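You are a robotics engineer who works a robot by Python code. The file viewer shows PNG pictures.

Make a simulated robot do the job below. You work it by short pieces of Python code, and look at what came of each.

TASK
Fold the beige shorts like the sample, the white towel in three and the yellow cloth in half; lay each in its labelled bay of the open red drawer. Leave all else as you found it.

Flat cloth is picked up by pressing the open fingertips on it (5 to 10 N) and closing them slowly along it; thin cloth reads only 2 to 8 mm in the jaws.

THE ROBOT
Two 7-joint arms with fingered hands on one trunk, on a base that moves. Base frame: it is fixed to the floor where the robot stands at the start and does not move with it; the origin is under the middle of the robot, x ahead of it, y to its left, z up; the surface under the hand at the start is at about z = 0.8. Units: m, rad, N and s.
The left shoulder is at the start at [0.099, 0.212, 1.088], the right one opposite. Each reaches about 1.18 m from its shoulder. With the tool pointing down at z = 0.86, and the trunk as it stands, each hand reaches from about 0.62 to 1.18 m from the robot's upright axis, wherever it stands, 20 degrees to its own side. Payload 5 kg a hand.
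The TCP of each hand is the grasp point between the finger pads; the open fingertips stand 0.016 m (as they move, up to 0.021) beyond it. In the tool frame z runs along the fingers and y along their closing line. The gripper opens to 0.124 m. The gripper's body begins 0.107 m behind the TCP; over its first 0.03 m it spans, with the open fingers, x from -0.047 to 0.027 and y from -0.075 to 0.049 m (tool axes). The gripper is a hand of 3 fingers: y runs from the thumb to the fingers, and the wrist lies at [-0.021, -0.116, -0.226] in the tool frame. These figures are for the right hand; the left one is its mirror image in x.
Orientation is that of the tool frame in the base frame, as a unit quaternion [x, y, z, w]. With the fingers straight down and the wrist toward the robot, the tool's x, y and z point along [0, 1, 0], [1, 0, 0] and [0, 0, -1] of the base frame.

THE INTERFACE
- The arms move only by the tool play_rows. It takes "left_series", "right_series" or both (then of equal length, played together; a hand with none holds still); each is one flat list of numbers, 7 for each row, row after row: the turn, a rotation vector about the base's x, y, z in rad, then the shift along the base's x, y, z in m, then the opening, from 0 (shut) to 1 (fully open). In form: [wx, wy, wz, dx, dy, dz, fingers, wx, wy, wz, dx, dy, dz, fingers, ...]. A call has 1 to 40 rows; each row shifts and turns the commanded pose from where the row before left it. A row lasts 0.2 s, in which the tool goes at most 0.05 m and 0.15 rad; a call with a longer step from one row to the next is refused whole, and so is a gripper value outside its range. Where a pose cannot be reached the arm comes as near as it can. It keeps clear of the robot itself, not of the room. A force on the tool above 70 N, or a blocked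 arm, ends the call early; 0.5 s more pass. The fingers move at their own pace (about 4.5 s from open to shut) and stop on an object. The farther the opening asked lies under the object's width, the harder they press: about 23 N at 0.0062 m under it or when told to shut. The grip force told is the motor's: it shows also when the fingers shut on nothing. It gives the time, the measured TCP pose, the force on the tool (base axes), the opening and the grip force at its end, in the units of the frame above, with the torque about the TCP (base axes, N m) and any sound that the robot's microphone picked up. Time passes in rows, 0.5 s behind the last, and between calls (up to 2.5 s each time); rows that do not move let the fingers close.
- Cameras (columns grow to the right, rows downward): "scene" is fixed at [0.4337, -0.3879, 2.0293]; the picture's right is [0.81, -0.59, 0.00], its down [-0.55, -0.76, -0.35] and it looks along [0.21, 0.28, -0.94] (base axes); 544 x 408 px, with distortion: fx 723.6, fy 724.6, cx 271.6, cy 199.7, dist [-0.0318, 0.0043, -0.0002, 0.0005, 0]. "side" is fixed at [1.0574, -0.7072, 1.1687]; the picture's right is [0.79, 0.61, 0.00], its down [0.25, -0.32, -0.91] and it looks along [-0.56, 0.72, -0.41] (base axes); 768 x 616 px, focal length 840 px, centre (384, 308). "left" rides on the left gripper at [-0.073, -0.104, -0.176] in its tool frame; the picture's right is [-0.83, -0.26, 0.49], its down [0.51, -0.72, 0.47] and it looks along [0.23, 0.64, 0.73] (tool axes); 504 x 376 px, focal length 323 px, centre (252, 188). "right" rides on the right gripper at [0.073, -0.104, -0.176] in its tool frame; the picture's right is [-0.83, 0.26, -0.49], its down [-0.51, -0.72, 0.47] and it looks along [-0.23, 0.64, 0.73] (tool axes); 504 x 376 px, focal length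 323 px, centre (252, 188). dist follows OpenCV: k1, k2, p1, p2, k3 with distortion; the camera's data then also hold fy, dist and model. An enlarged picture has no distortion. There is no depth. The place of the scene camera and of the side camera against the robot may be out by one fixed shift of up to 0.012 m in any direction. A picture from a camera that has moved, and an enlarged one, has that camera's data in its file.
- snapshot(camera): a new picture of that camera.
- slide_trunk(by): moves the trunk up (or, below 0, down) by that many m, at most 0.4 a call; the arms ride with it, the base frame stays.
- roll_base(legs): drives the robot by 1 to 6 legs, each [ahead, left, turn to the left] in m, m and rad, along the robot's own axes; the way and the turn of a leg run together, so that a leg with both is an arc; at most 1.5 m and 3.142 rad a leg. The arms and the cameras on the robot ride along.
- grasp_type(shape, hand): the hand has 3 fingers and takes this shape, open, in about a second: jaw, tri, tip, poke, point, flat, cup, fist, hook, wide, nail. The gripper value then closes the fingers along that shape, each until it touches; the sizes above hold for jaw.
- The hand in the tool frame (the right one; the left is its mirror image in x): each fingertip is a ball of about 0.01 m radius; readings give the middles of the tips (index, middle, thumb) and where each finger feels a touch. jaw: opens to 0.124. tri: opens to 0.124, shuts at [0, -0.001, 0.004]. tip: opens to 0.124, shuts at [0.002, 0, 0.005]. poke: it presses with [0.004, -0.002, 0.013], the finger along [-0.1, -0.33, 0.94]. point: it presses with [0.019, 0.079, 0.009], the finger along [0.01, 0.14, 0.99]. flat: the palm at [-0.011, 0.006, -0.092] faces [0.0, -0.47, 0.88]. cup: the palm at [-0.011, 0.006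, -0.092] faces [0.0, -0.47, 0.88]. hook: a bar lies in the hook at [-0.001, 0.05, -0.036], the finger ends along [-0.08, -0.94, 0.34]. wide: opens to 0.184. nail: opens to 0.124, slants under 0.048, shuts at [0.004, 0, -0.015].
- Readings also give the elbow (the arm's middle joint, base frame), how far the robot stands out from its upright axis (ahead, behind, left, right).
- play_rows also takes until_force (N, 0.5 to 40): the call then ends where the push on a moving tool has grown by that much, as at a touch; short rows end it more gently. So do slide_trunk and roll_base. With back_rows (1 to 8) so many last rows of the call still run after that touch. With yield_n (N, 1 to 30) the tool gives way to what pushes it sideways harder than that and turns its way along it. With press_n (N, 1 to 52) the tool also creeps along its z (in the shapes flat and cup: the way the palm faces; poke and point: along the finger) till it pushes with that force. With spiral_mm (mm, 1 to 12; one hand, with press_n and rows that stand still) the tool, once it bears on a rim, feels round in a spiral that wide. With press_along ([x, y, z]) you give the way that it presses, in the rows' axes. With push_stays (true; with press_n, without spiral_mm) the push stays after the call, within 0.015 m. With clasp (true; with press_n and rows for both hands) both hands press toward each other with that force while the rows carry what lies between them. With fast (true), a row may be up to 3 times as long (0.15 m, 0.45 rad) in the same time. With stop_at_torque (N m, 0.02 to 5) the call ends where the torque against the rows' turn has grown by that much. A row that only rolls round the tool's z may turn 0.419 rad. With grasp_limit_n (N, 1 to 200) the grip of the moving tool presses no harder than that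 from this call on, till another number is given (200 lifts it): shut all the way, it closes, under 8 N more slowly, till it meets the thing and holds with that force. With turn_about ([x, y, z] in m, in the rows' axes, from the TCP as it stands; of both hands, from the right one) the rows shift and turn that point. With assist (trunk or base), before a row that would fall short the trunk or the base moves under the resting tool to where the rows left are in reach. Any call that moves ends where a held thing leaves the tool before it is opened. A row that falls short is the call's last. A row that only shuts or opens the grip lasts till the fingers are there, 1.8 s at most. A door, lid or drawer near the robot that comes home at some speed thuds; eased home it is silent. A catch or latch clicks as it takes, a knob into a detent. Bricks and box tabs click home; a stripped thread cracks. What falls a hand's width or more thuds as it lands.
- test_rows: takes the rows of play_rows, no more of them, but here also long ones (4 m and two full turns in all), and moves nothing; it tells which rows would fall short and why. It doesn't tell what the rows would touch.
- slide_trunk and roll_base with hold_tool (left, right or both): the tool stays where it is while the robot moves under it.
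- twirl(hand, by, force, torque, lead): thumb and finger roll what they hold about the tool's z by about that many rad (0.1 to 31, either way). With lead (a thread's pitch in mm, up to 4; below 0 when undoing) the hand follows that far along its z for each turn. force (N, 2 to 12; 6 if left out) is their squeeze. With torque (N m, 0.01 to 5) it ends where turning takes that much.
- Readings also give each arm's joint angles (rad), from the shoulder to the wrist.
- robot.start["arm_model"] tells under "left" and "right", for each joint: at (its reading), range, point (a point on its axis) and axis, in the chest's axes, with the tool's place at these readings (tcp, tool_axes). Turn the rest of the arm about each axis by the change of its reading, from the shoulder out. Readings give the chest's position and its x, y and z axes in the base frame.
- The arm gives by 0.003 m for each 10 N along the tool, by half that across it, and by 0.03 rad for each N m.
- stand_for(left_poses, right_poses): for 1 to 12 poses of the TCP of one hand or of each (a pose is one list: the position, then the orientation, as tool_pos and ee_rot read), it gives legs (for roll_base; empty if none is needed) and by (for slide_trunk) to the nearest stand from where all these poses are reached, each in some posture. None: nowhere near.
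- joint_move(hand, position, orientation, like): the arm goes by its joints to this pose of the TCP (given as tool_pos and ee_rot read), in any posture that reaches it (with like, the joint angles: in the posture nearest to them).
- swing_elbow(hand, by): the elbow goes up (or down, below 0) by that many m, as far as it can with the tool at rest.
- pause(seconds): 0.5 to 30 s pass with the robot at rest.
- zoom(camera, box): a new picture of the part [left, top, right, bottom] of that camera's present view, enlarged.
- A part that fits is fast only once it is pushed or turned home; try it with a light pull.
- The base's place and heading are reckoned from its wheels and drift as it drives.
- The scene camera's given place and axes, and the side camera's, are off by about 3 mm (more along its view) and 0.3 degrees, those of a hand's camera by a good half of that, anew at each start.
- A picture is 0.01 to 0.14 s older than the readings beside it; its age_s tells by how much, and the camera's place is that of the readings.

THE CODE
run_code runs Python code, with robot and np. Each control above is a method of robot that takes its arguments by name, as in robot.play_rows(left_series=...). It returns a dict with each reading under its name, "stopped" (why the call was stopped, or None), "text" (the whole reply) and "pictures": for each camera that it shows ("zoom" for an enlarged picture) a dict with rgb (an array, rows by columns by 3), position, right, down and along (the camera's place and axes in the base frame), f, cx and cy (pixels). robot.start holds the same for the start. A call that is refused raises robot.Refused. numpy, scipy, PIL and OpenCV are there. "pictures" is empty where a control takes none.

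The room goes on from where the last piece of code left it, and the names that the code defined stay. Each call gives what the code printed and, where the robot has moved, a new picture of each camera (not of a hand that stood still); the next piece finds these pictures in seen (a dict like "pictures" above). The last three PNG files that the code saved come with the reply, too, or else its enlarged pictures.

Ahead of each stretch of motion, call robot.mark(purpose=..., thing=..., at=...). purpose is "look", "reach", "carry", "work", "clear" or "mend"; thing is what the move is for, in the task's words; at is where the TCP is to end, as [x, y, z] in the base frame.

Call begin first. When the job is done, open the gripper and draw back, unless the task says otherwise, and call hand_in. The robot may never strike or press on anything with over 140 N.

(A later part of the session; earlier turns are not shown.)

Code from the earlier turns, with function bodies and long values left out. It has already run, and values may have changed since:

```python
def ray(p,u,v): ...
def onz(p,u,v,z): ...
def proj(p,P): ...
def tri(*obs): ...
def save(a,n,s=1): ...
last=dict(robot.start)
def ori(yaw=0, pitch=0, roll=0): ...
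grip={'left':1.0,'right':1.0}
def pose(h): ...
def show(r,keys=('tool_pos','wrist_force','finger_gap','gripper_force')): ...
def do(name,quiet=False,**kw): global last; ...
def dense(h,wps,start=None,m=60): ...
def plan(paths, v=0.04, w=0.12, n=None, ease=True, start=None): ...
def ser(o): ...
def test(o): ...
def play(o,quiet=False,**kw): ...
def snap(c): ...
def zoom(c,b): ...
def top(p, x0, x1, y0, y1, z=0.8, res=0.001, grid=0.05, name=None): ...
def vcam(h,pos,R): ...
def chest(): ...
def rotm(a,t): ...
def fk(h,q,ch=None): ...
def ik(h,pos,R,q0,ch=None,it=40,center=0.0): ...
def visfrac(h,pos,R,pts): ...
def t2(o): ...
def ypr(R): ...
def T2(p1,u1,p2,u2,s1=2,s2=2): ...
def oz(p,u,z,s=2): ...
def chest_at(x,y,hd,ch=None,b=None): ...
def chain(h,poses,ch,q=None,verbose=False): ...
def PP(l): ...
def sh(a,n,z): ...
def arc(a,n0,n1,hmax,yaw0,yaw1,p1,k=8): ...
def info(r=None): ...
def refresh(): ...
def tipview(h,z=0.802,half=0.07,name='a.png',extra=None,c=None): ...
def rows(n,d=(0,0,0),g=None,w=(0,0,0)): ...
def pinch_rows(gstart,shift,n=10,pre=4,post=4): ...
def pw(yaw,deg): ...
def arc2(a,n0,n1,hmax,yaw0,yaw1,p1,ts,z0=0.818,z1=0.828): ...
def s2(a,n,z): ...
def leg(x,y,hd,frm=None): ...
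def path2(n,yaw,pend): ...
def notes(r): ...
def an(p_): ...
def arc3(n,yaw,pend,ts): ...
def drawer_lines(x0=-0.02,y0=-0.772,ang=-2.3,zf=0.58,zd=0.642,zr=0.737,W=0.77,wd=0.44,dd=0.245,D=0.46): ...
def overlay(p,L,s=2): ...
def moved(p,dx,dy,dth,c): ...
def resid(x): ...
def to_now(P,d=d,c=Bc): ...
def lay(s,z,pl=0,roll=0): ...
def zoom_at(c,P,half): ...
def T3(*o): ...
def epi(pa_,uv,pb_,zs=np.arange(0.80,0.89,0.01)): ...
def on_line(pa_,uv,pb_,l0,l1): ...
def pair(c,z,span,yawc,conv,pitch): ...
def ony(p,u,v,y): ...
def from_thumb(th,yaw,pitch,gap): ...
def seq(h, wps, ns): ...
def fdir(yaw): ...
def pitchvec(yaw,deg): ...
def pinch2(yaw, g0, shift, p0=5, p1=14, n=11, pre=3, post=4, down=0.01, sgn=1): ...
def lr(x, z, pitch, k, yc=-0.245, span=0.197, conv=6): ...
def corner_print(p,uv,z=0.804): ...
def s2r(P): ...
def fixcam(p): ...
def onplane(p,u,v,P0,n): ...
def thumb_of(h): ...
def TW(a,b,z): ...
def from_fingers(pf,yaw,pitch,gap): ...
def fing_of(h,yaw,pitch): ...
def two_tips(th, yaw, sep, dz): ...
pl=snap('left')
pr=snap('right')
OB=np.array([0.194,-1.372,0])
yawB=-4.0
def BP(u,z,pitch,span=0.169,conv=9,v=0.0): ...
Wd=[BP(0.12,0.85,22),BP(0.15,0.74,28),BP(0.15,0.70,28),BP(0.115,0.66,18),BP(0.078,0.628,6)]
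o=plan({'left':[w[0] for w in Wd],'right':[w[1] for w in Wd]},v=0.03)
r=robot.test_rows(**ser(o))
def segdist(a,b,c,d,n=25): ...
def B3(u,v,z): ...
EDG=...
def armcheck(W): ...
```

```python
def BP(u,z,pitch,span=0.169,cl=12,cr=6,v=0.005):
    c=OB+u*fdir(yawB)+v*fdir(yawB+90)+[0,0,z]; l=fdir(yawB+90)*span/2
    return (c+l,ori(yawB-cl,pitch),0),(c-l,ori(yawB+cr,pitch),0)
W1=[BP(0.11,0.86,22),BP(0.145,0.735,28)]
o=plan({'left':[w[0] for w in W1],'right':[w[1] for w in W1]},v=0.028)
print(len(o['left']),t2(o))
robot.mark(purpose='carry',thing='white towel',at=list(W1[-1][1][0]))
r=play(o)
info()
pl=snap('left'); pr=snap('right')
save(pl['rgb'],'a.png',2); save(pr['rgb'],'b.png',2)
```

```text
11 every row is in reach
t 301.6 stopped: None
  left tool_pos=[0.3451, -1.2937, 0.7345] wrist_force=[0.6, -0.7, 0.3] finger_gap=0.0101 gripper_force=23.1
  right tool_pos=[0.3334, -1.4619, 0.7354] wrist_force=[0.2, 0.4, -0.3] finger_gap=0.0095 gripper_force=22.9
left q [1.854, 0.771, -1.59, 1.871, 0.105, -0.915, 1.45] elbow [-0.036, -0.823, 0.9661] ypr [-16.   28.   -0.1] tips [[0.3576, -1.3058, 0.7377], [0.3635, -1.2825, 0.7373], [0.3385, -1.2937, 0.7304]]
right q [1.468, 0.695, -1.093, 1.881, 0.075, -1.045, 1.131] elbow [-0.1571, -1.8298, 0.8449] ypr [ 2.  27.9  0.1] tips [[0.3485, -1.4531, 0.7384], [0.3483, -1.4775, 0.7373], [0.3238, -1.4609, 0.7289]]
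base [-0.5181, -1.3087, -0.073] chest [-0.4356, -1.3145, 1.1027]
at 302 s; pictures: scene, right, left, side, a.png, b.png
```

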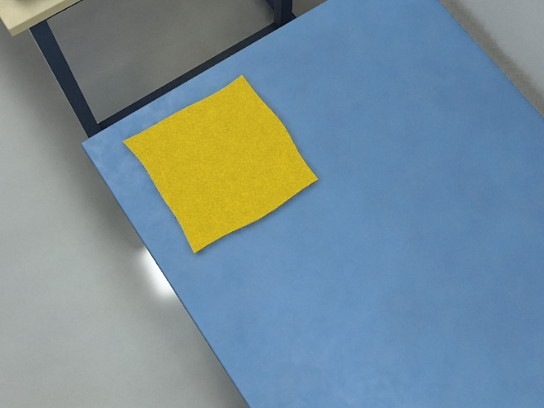

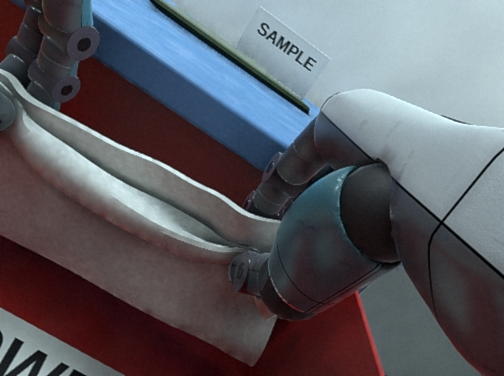

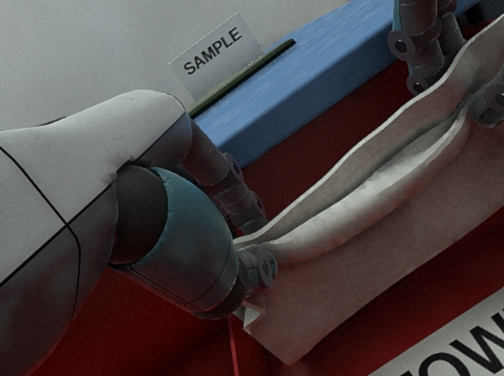

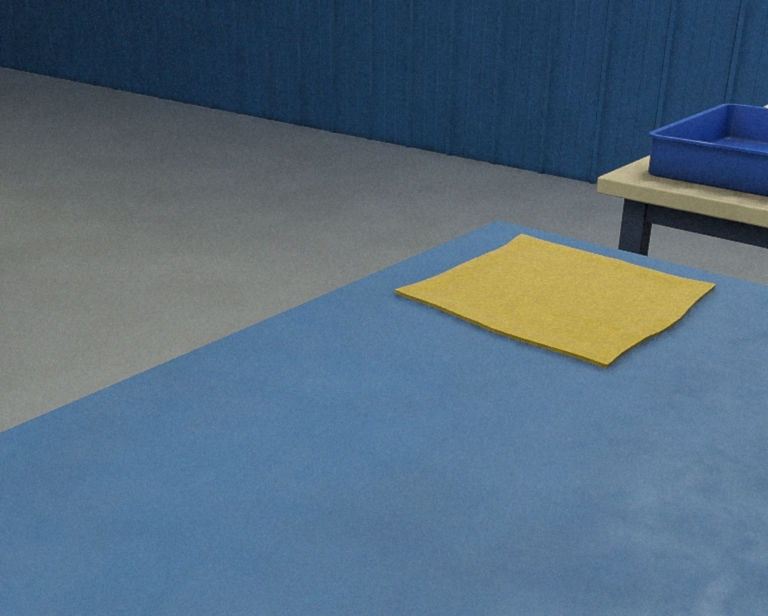

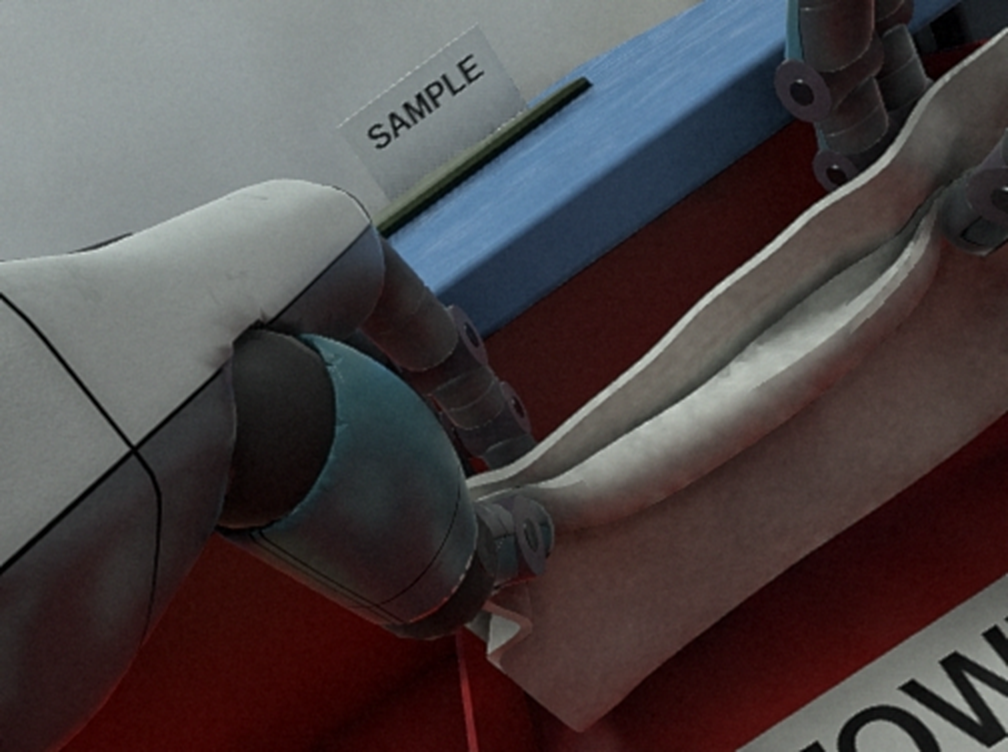

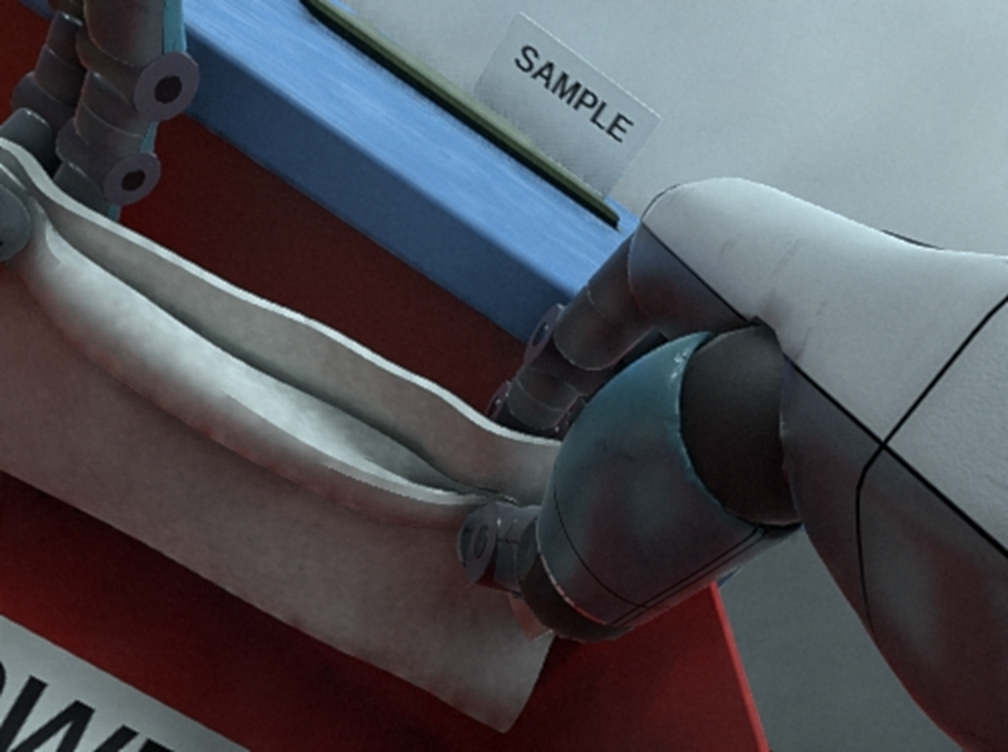

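```python
def uv(P): d=np.array(P)-OB; return np.round([d@fdir(yawB),d@fdir(yawB+90),P[2]],3)
print('rim R inner',[uv(oz(pr,u,0.74)) for u in [(708,588),(756,750)]],'outer',[uv(oz(pr,u,0.74)) for u in [(717,585),(767,750)]])
print('divider top',[uv(oz(pl,u,0.645)) for u in [(457,640),(468,750),(465,640),(478,750)]])
print('divider foot',[uv(oz(pl,u,0.597)) for u in [(525,705),(545,750)]])
for z in (0.63,0.64,0.65): print('packet corners',z,uv(oz(pl,(580,732),z)),uv(oz(pr,(503,732),z)))
print('table edge',[uv(oz(pl,u,0.8)) for u in [(440,290),(780,45)]],[uv(oz(pr,u,0.8)) for u in [(190,35),(560,290)]])
print('label far edge',[uv(oz(pl,u,0.597)) for u in [(738,750),(1005,575)]],[uv(oz(pr,u,0.597)) for u in [(0,617),(245,750)]])
```

```text
rim R inner [array([ 0.171, -0.167,  0.74 ]), array([ 0.102, -0.167,  0.74 ])] outer [array([ 0.177, -0.173,  0.74 ]), array([ 0.104, -0.172,  0.74 ])]
divider top [array([0.225, 0.162, 0.645]), array([0.162, 0.164, 0.645]), array([0.221, 0.157, 0.645]), array([0.159, 0.16 , 0.645])]
divider foot [array([0.214, 0.155, 0.597]), array([0.185, 0.151, 0.597])]
packet corners 0.63 [0.152 0.122 0.63 ] [ 0.168 -0.147  0.63 ]
packet corners 0.64 [0.143 0.119 0.64 ] [ 0.159 -0.142  0.64 ]
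packet corners 0.65 [0.134 0.116 0.65 ] [ 0.149 -0.136  0.65 ]
table edge [array([0.178, 0.064, 0.8  ]), array([ 0.176, -0.074,  0.8  ])] [array([0.176, 0.083, 0.8  ]), array([ 0.178, -0.055,  0.8  ])]
label far edge [array([0.134, 0.075, 0.597]), array([ 0.132, -0.045,  0.597])] [array([0.132, 0.045, 0.597]), array([ 0.132, -0.055,  0.597])]
at 302 s; pictures: none, as the robot has not moved
```

```python
W2=[BP(0.144,0.707,28,v=0.009),BP(0.115,0.665,19,v=0.009),BP(0.083,0.637,8,v=0.009)]
o=plan({'left':[w[0] for w in W2],'right':[w[1] for w in W2]},v=0.016)
print(len(o['left']),t2(o))
robot.mark(purpose='carry',thing='white towel',at=list(BP(0.078,0.623,8,v=0.009)[1][0]))
r=play(o)
d=-fdir(yawB)*0.006+[0,0,-0.018]
r=play({'left':rows(5,d,0.0),'right':rows(5,d,0.0)},until_force=2.5)
info()
pl=snap('left'); pr=snap('right')
save(np.clip(pl['rgb']*1.5,0,255),'a.png',2); save(np.clip(pr['rgb']*1.5,0,255),'b.png',2)
```

```text
10 every row is in reach
t 304.5 stopped: None
  left tool_pos=[0.2835, -1.2841, 0.637] wrist_force=[0.5, -0.7, 0.4] finger_gap=0.0089 gripper_force=23.0
  right tool_pos=[0.2718, -1.4521, 0.6372] wrist_force=[0.1, 0.3, -0.2] finger_gap=0.0086 gripper_force=22.7
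t 306.2 stopped: stopped in row 4 (left hand): the force on the tool changed by as much as was asked; the commanded pose now lies on the row's line, as far along as the tool got
  left tool_pos=[0.2809, -1.2843, 0.6302] wrist_force=[0.3, -0.4, 1.3] finger_gap=0.0089 gripper_force=23.5
  right tool_pos=[0.2691, -1.4523, 0.6292] wrist_force=[0.2, 0.4, 0.8] finger_gap=0.0086 gripper_force=22.9
left q [1.862, 0.738, -1.688, 1.834, 0.445, -0.955, 1.304] elbow [-0.028, -0.8359, 0.9609] ypr [-15.9   8.1   0.1] tips [[0.292, -1.2963, 0.6276], [0.298, -1.2734, 0.6277], [0.2716, -1.2837, 0.6266]]
right q [1.447, 0.674, -1.154, 1.84, 0.337, -1.166, 1.04] elbow [-0.1579, -1.821, 0.8321] ypr [ 2.1  8.4 -0.2] tips [[0.2825, -1.4432, 0.6267], [0.284, -1.4668, 0.6262], [0.2577, -1.4516, 0.6245]]
base [-0.5181, -1.3087, -0.073] chest [-0.4359, -1.3143, 1.1018]
at 306 s; pictures: scene, right, left, side, a.png, b.png
```

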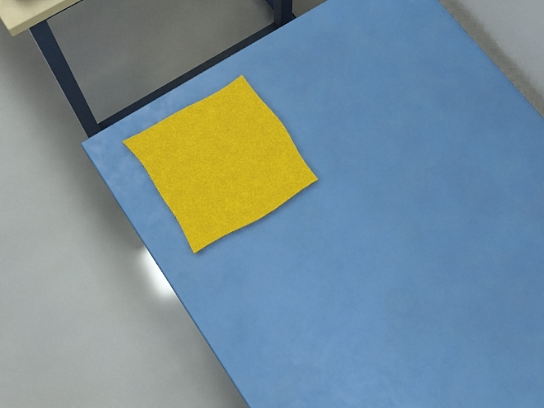

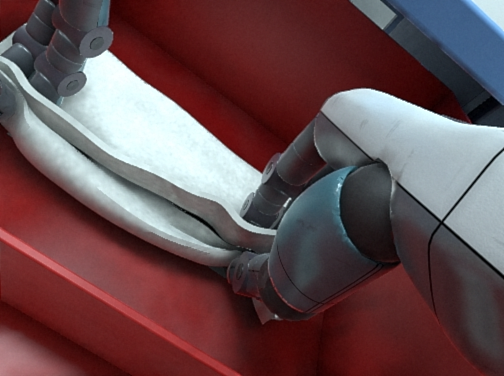

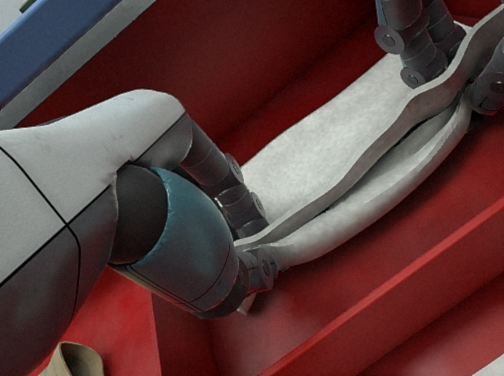

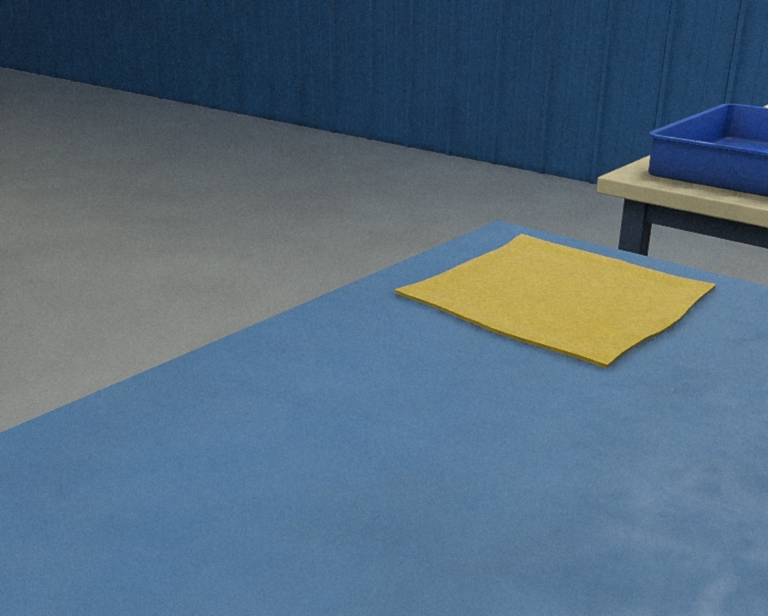

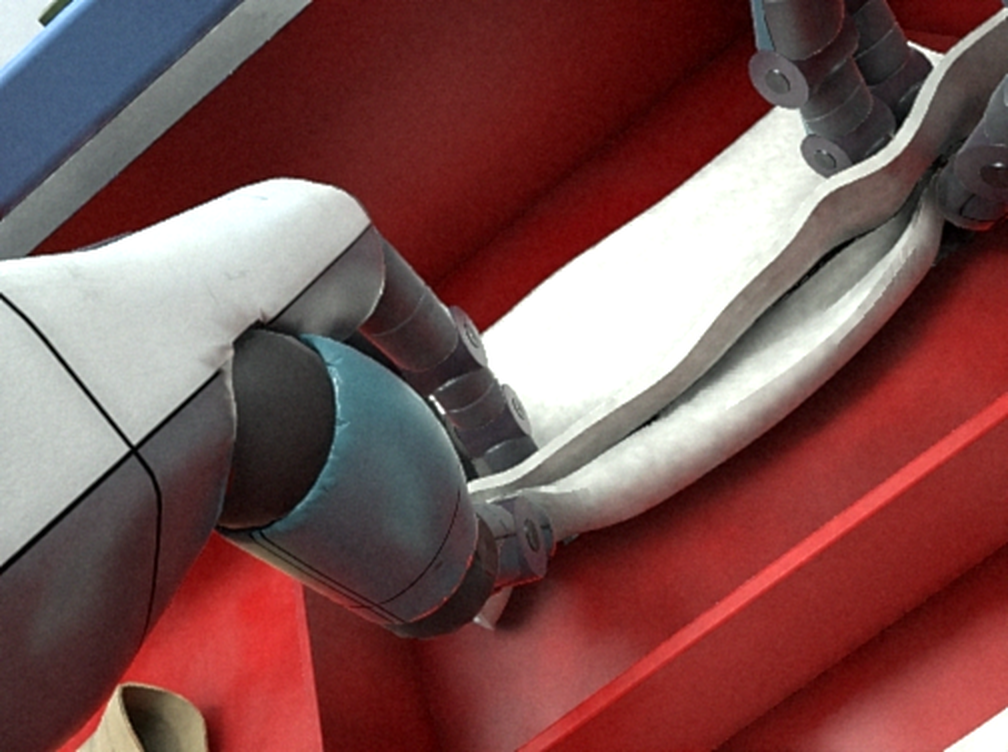

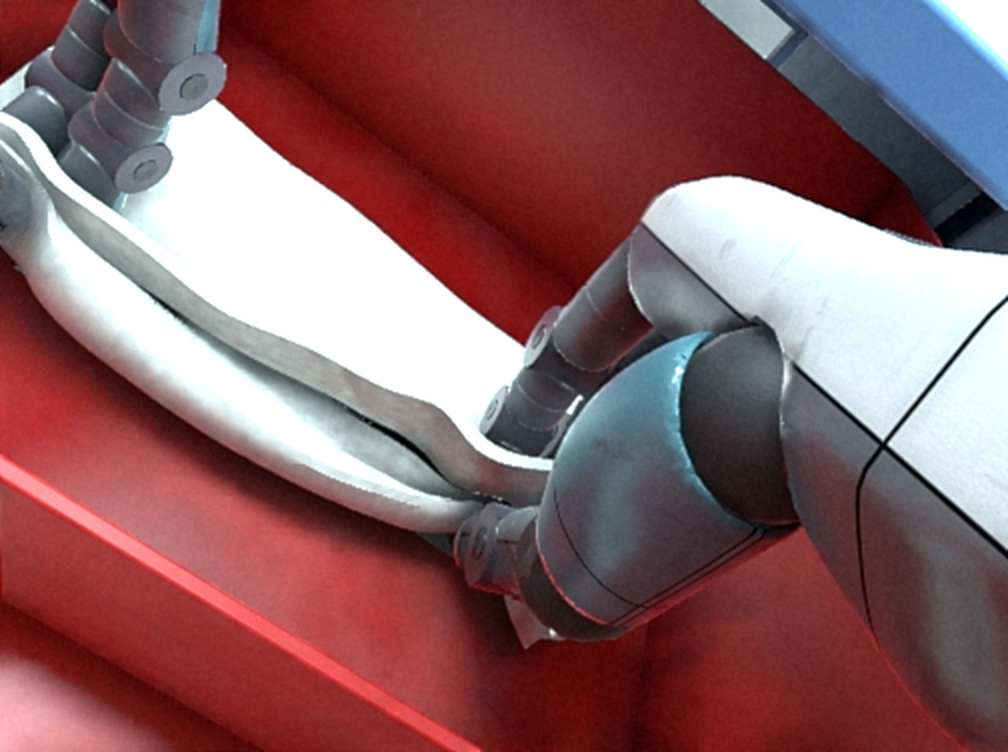

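```python
print('divider far top edge',[uv(oz(pr,u,0.652)) for u in [(0,455),(480,750)]],[uv(oz(pl,u,0.652)) for u in [(520,750),(1008,395)]])
yl_,yr_=yawB-12,yawB+6
fL=fing_of('left',yl_,8); fR=fing_of('right',yr_,8)
aL=seq('left',[from_fingers(fL+[0,0,0.001],yl_,3,0.018),from_fingers(fL+[0,0,0.003],yl_,-1,0.044),from_fingers(fL+[0,0,0.003],yl_,-1,0.044)],[3,5,2])
aR=seq('right',[from_fingers(fR+[0,0,0.001],yr_,3,0.018),from_fingers(fR+[0,0,0.003],yr_,-1,0.044),from_fingers(fR+[0,0,0.003],yr_,-1,0.044)],[3,5,2])
print(t2({'right':aR,'left':aL}))
robot.mark(purpose='clear',thing='white towel',at=list(fR+[-0.03,0,0.008]))
r=play({'right':aR,'left':aL})
info()
pl=snap('left'); pr=snap('right')
save(np.clip(pl['rgb']*1.2,0,255),'a.png',2); save(np.clip(pr['rgb']*1.1,0,255),'b.png',2)
```

```text
divider far top edge [array([0.004, 0.034, 0.652]), array([ 0.003, -0.079,  0.652])] [array([0.005, 0.109, 0.652]), array([ 0.003, -0.017,  0.652])]
every row is in reach
t 308.3 stopped: None
  left tool_pos=[0.2638, -1.2787, 0.6346] wrist_force=[0.7, -0.4, 0.4] finger_gap=0.0435 gripper_force=0.1
  right tool_pos=[0.251, -1.4533, 0.634] wrist_force=[0.1, 0.1, 0.0] finger_gap=0.0433 gripper_force=0.1
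left q [1.92, 0.728, -1.7, 1.819, 0.693, -1.0, 1.173] elbow [-0.0188, -0.8401, 0.981] ypr [-16.3  -1.1   0. ] tips [[0.2904, -1.2953, 0.6287], [0.2976, -1.2727, 0.6304], [0.2321, -1.2694, 0.6321]]
right q [1.491, 0.663, -1.138, 1.822, 0.538, -1.272, 0.962] elbow [-0.1441, -1.818, 0.843] ypr [ 1.9 -1.3  0.2] tips [[0.2829, -1.4443, 0.6283], [0.2835, -1.4687, 0.628], [0.2176, -1.4543, 0.6311]]
base [-0.5181, -1.3087, -0.073] chest [-0.4356, -1.3144, 1.1018]
at 308 s; pictures: scene, right, left, side, a.png, b.png
```

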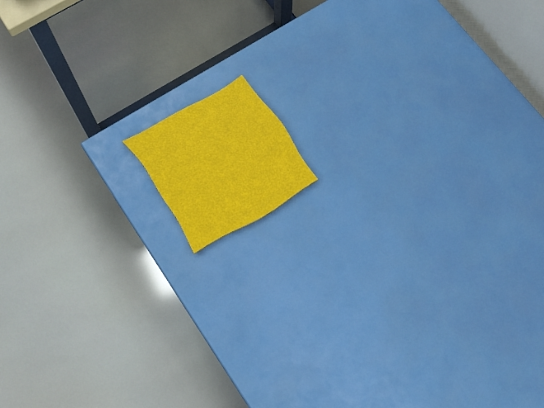

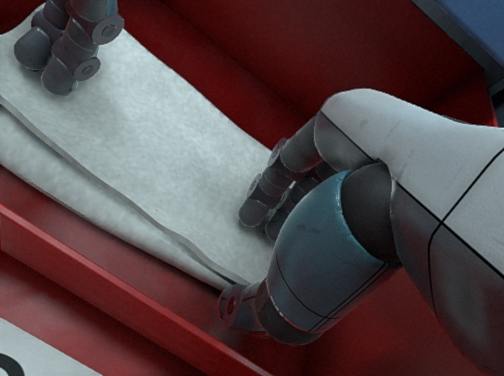

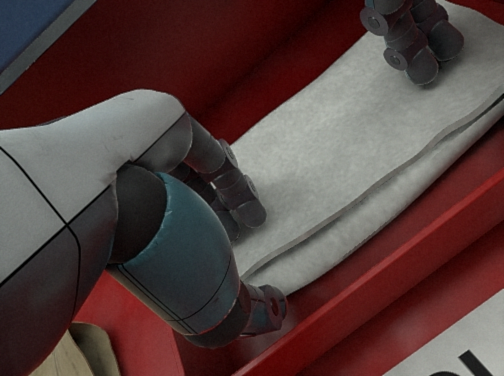

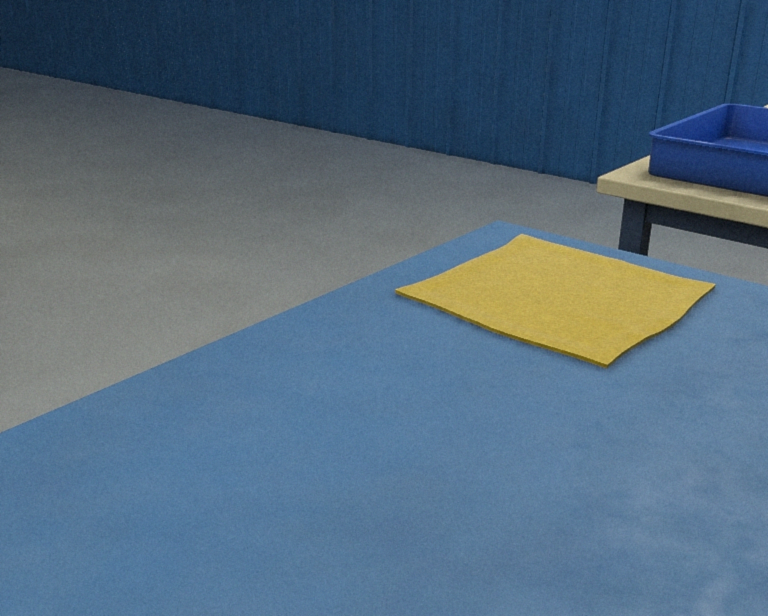

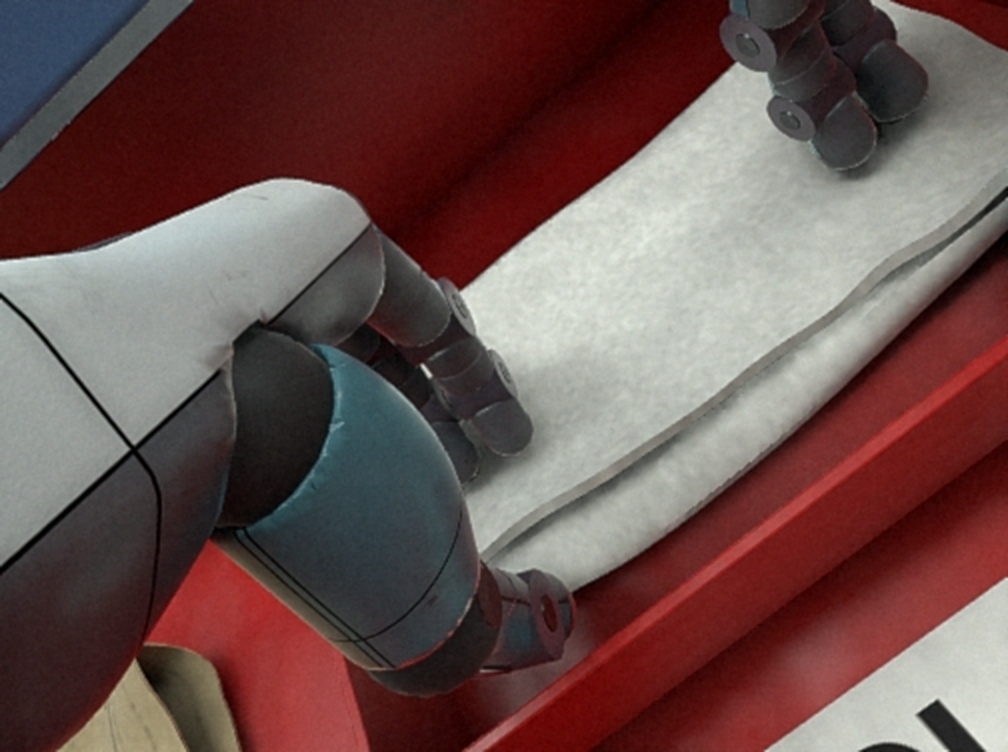

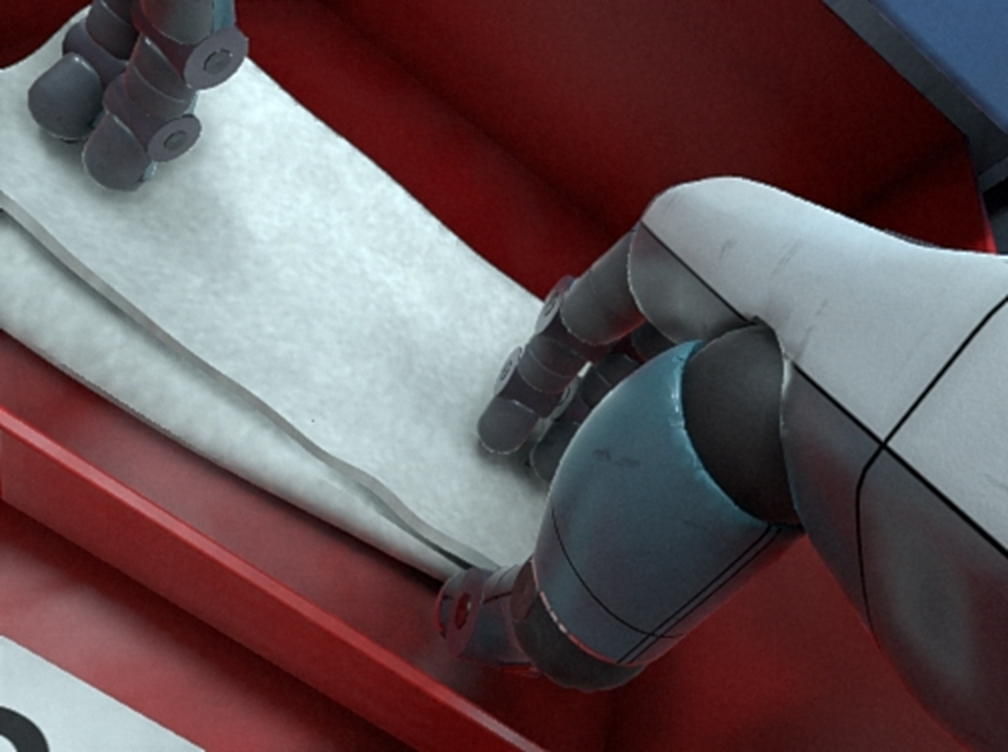

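```python
pl_,Rl=pose('left'); pr_,Rr=pose('right'); f=fdir(yawB)
gL,gR=grip['left'],grip['right']
o=plan({'left':[(pl_-f*0.006+[0,0,0.012],Rl,gL),(pl_-f*0.006+[0,0,0.08],Rl,gL),(B3(0.04,0.105,0.83),ori(yawB-6,-6),0.415)],
        'right':[(pr_-f*0.003+[0,0,0.012],Rr,gR),(pr_-f*0.003+[0,0.003,0.08],Rr,gR),(B3(0.04,-0.09,0.83),ori(yawB+6,-6),0.415)]},v=0.03)
print(len(o['left']),t2(o))
robot.mark(purpose='clear',thing='white towel',at=list(B3(0.04,-0.09,0.83)))
r=play(o)
info()
pl=snap('left'); pr=snap('right')
save(np.clip(pl['rgb']*1.2,0,255),'a.png',2); save(np.clip(pr['rgb']*1.1,0,255),'b.png',2)
a=top(pl,0.0,0.5,-1.6,-1.15,z=0.62,res=0.0008); b=top(pr,0.0,0.5,-1.6,-1.15,z=0.62,res=0.0008); save(np.hstack([a,b]),'c.png',1)
```

```text
9 every row is in reach
t 310.6 stopped: None
  left tool_pos=[0.2405, -1.2697, 0.8303] wrist_force=[0.5, -0.1, 0.1] finger_gap=0.0515 gripper_force=0.1
  right tool_pos=[0.2274, -1.4649, 0.8303] wrist_force=[0.3, 0.2, -0.2] finger_gap=0.0509 gripper_force=0.0
left q [2.171, 0.773, -1.592, 1.962, 1.04, -1.307, 1.164] elbow [-0.0149, -0.824, 1.0801] ypr [-9.8 -5.8  0.2] tips [[0.2731, -1.284, 0.8219], [0.277, -1.2607, 0.822], [0.2038, -1.2634, 0.8313]]
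right q [1.717, 0.693, -1.018, 1.96, 0.85, -1.599, 0.927] elbow [-0.105, -1.8341, 0.9282] ypr [ 1.8 -5.9  0. ] tips [[0.2618, -1.4547, 0.8218], [0.2617, -1.4802, 0.8215], [0.1912, -1.4664, 0.8296]]
base [-0.5181, -1.3087, -0.073] chest [-0.4357, -1.3144, 1.1022]
at 311 s; pictures: scene, right, left, side, a.png, b.png, c.png
```

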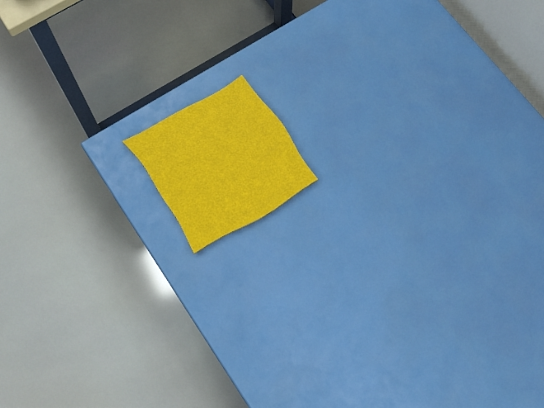

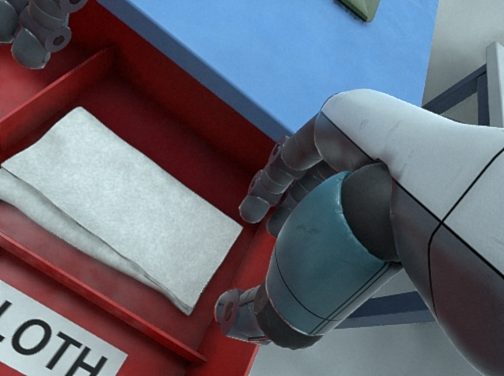

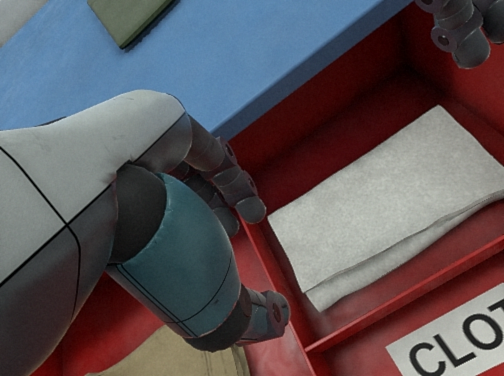

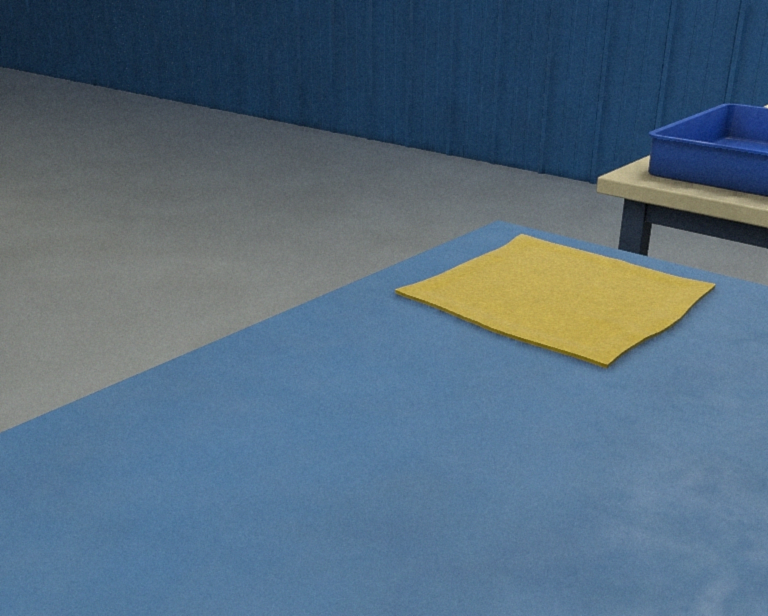

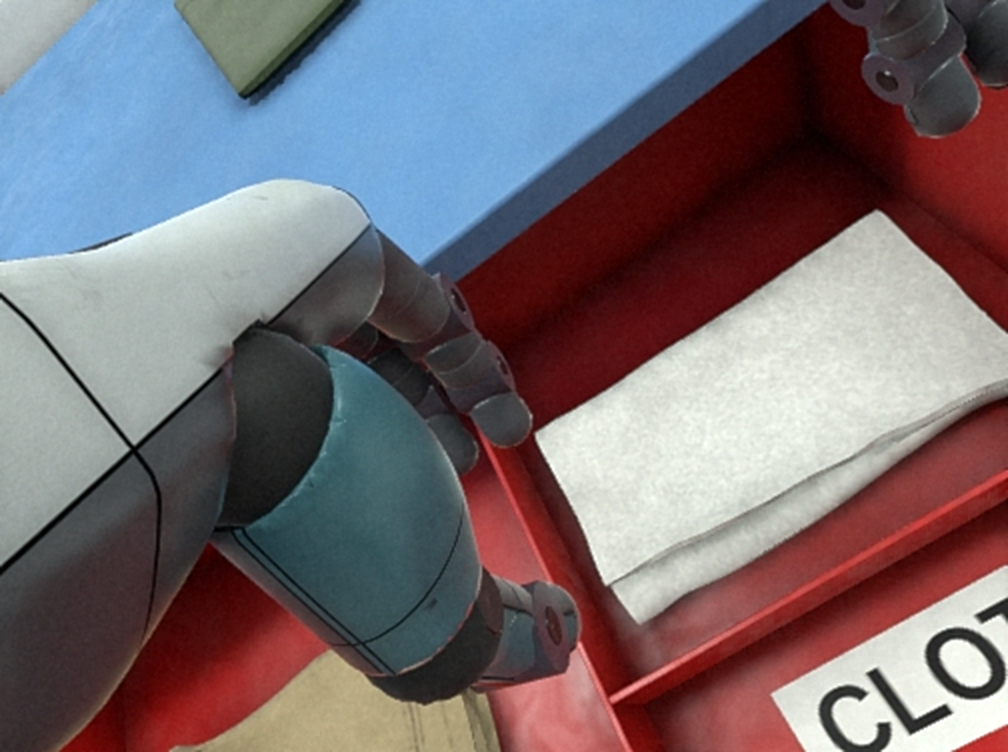

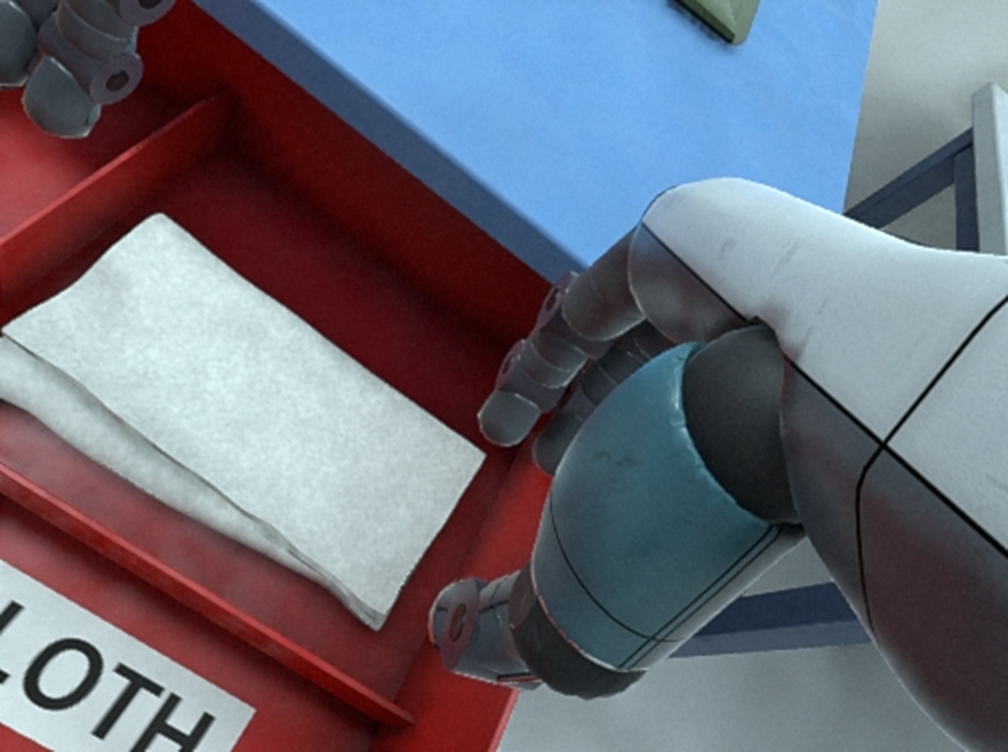

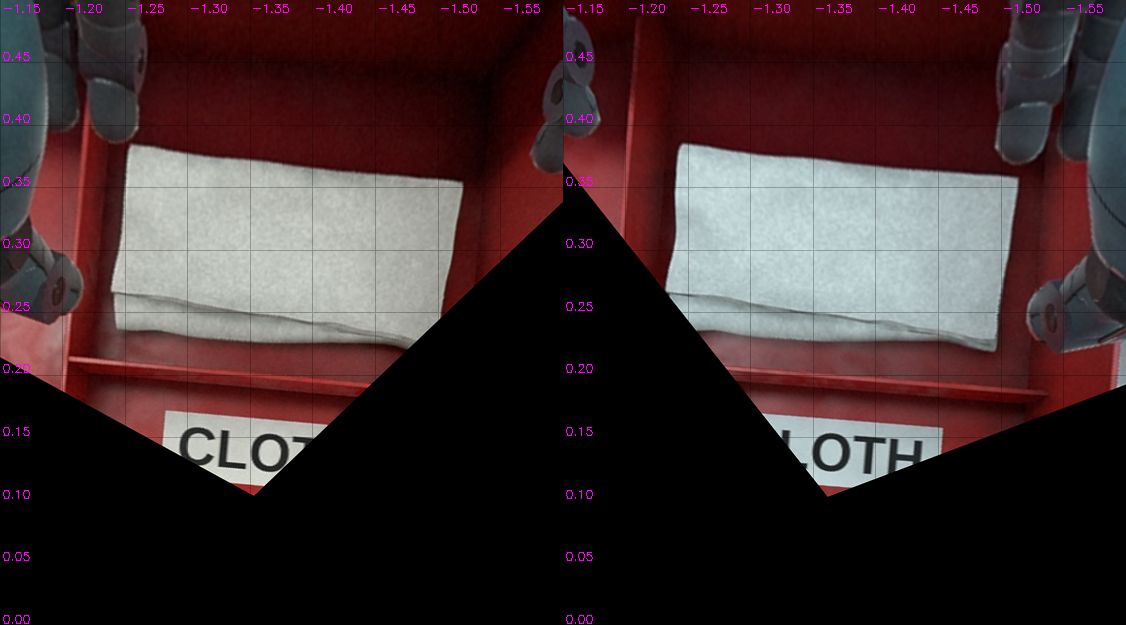

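```python
for nm,a,b in [('far-left',(535,435),(160,213)),('far-right',(877,209),(488,456)),('top-left',(607,585),(1,330))]:
    X,e=T3((pl,*a),(pr,*b)); print(nm,uv(X),e)
print('near-left',uv(oz(pl,(638,625),0.617)),'near-right',uv(oz(pr,(378,631),0.617)))
print('cloth label far corners',uv(oz(pl,(771,693),0.607)),uv(oz(pr,(254,710),0.607)))
print('cross div ends',uv(oz(pl,(610,697),0.652)),uv(oz(pr,(415,720),0.652)))
ps=snap('scene'); zs=zoom('scene',[100,55,340,275])
top(zs,0.48,0.86,-0.09,0.29,z=0.804,res=0.0005,name='a.png')
zd=zoom('side',[380,200,740,400]); save(zd['rgb'],'b.png',1.3)
```

```text
far-left [0.153 0.12  0.668] [0.0003 0.0003]
far-right [ 0.155 -0.124  0.649] [0.0012 0.0012]
top-left [0.052 0.127 0.661] [0.0002 0.0002]
near-left [0.035 0.133 0.617] near-right [ 0.035 -0.122  0.617]
cloth label far corners [-0.027  0.089  0.607] [-0.03  -0.085  0.607]
cross div ends [0.005 0.157 0.652] [-0.001 -0.154  0.652]
at 311 s; pictures: a.png, b.png
```

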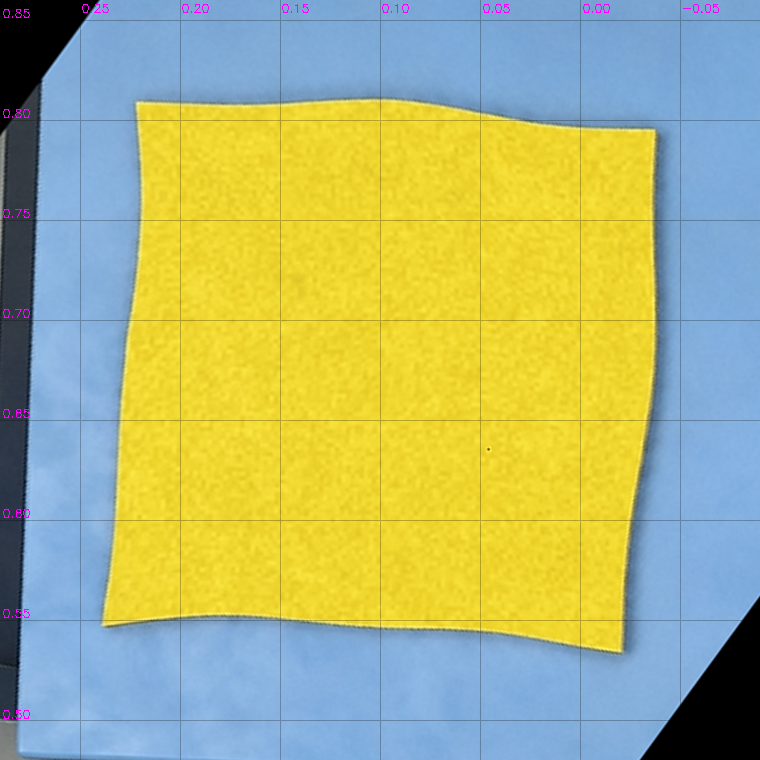

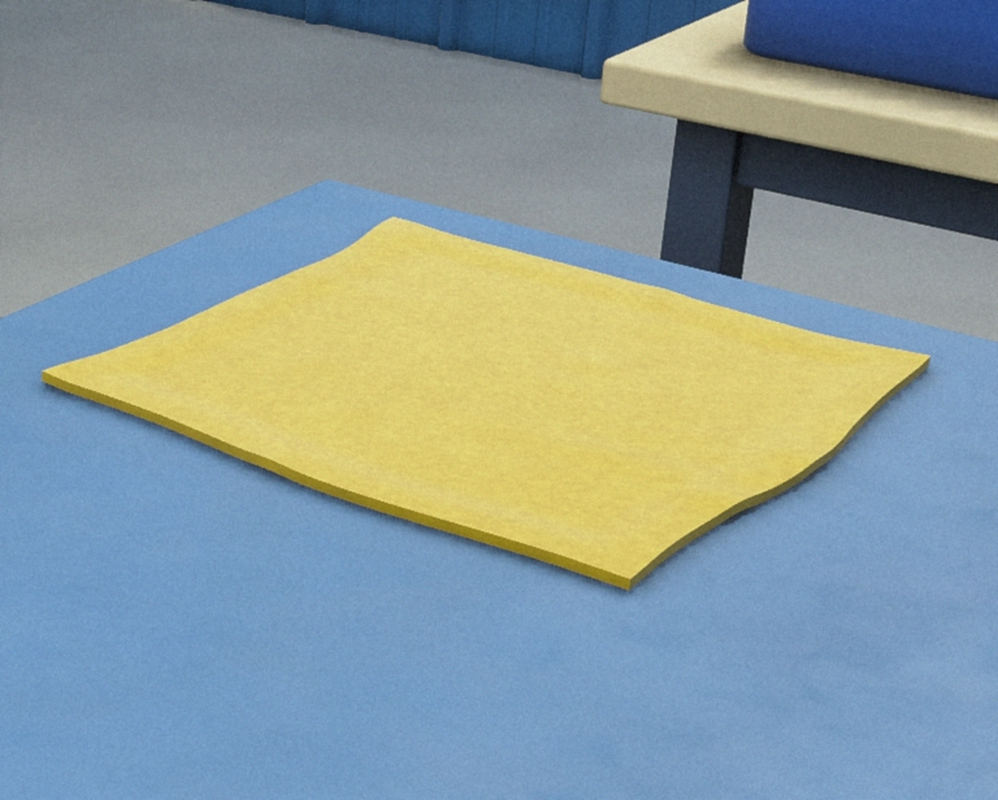

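```python
pd=snap('side'); ps=snap('scene')
print('bench corner',tri((ps,11,33),(pd,598,179)))
o_,d_=ray(pd,650,133)
for y in (0.6,0.7,0.8,0.9): print('bin corner if y',y,(o_+d_*(y-o_[1])/d_[1]).round(3))
for z in (0.8,0.85,0.9): print(z,onz(pd,598,179,z).round(3),onz(pd,768,208,z).round(3),'bin foot',onz(pd,652,173,z).round(3))
save(zoom('scene',[0,0,160,120])['rgb'],'a.png',1.3)
print(last['stands out'])
```

```text
bench corner (array([0.4975, 0.584 , 0.7928]), [0.003498433491416675, 0.003498433491416311])
bin corner if y 0.6 [0.573 0.6   0.878]
bin corner if y 0.7 [0.536 0.7   0.856]
bin corner if y 0.8 [0.499 0.8   0.834]
bin corner if y 0.9 [0.462 0.9   0.811]
0.8 [0.509 0.565 0.8  ] [0.774 0.571 0.8  ] bin foot [0.564 0.656 0.8  ]
0.85 [0.583 0.393 0.85 ] [0.812 0.398 0.85 ] bin foot [0.631 0.471 0.85 ]
0.9 [0.658 0.22  0.9  ] [0.851 0.224 0.9  ] bin foot [0.698 0.286 0.9  ]
[0.84, 0.3, 0.6, 0.58]
at 311 s; pictures: a.png
```

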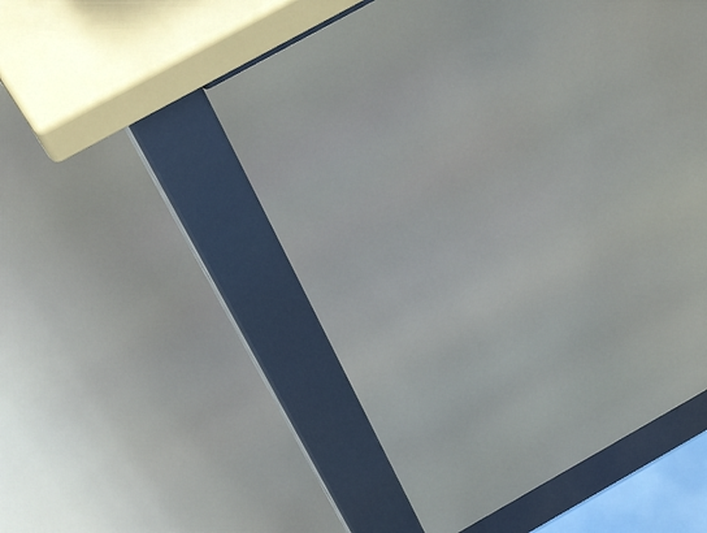

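```python
gY=0.455
l1,r1=pair((0.234,-1.367),0.89,0.186,-4.2,6,1.3)
o=plan({'left':[(l1[0],l1[1],gY)],'right':[(r1[0],r1[1],gY)]},v=0.03)
robot.mark(purpose='reach',thing='yellow cloth',at=[0.673,-0.012,0.89])
r=play(o,quiet=True)
L1=leg(-0.46,-0.40,-4.4); L2=leg(-0.072,0.145,-4.7,frm=(-0.46,-0.40,-4.4)); print(L1,L2)
r=do('roll_base',legs=[L1,L2])
info()
pl=snap('left'); pr=snap('right'); ps=snap('scene')
a=top(pl,0.48,0.88,-0.12,0.28,z=0.804,res=0.0007); b=top(pr,0.48,0.88,-0.12,0.28,z=0.804,res=0.0007); save(np.hstack([a,b]),'c.png',1.2)
save(pl['rgb'],'a.png',2); save(pr['rgb'],'b.png',2)
```

```text
[-0.010058401007490657, 0.9105004796123952, -0.0037944870877505144] [0.343543277945324, 0.5740627480596857, -0.005235987755982982]
t 325.5 stopped: None
  left tool_pos=[0.681, 0.1615, 0.8897] wrist_force=[0.7, -0.6, 0.3] finger_gap=0.0557 gripper_force=0.1
  right tool_pos=[0.6644, -0.0238, 0.8898] wrist_force=[-0.2, 0.2, -0.1] finger_gap=0.0555 gripper_force=0.0
left q [2.224, 0.798, -1.557, 2.032, 0.991, -1.321, 1.204] elbow [0.426, 0.6252, 1.102] ypr [-11.1   1.   -0.1] tips [[0.7154, 0.1466, 0.8855], [0.7215, 0.1698, 0.8857], [0.6437, 0.1694, 0.886]]
right q [1.758, 0.702, -0.983, 2.035, 0.806, -1.616, 0.956] elbow [0.3309, -0.397, 0.9459] ypr [ 1.   1.1 -0. ] tips [[0.7014, -0.0148, 0.8853], [0.7026, -0.0395, 0.8852], [0.6255, -0.0246, 0.8853]]
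base [-0.0802, 0.1379, -0.086] chest [0.0035, 0.1318, 1.1041]
at 325 s; pictures: scene, right, left, side, c.png, a.png, b.png
```

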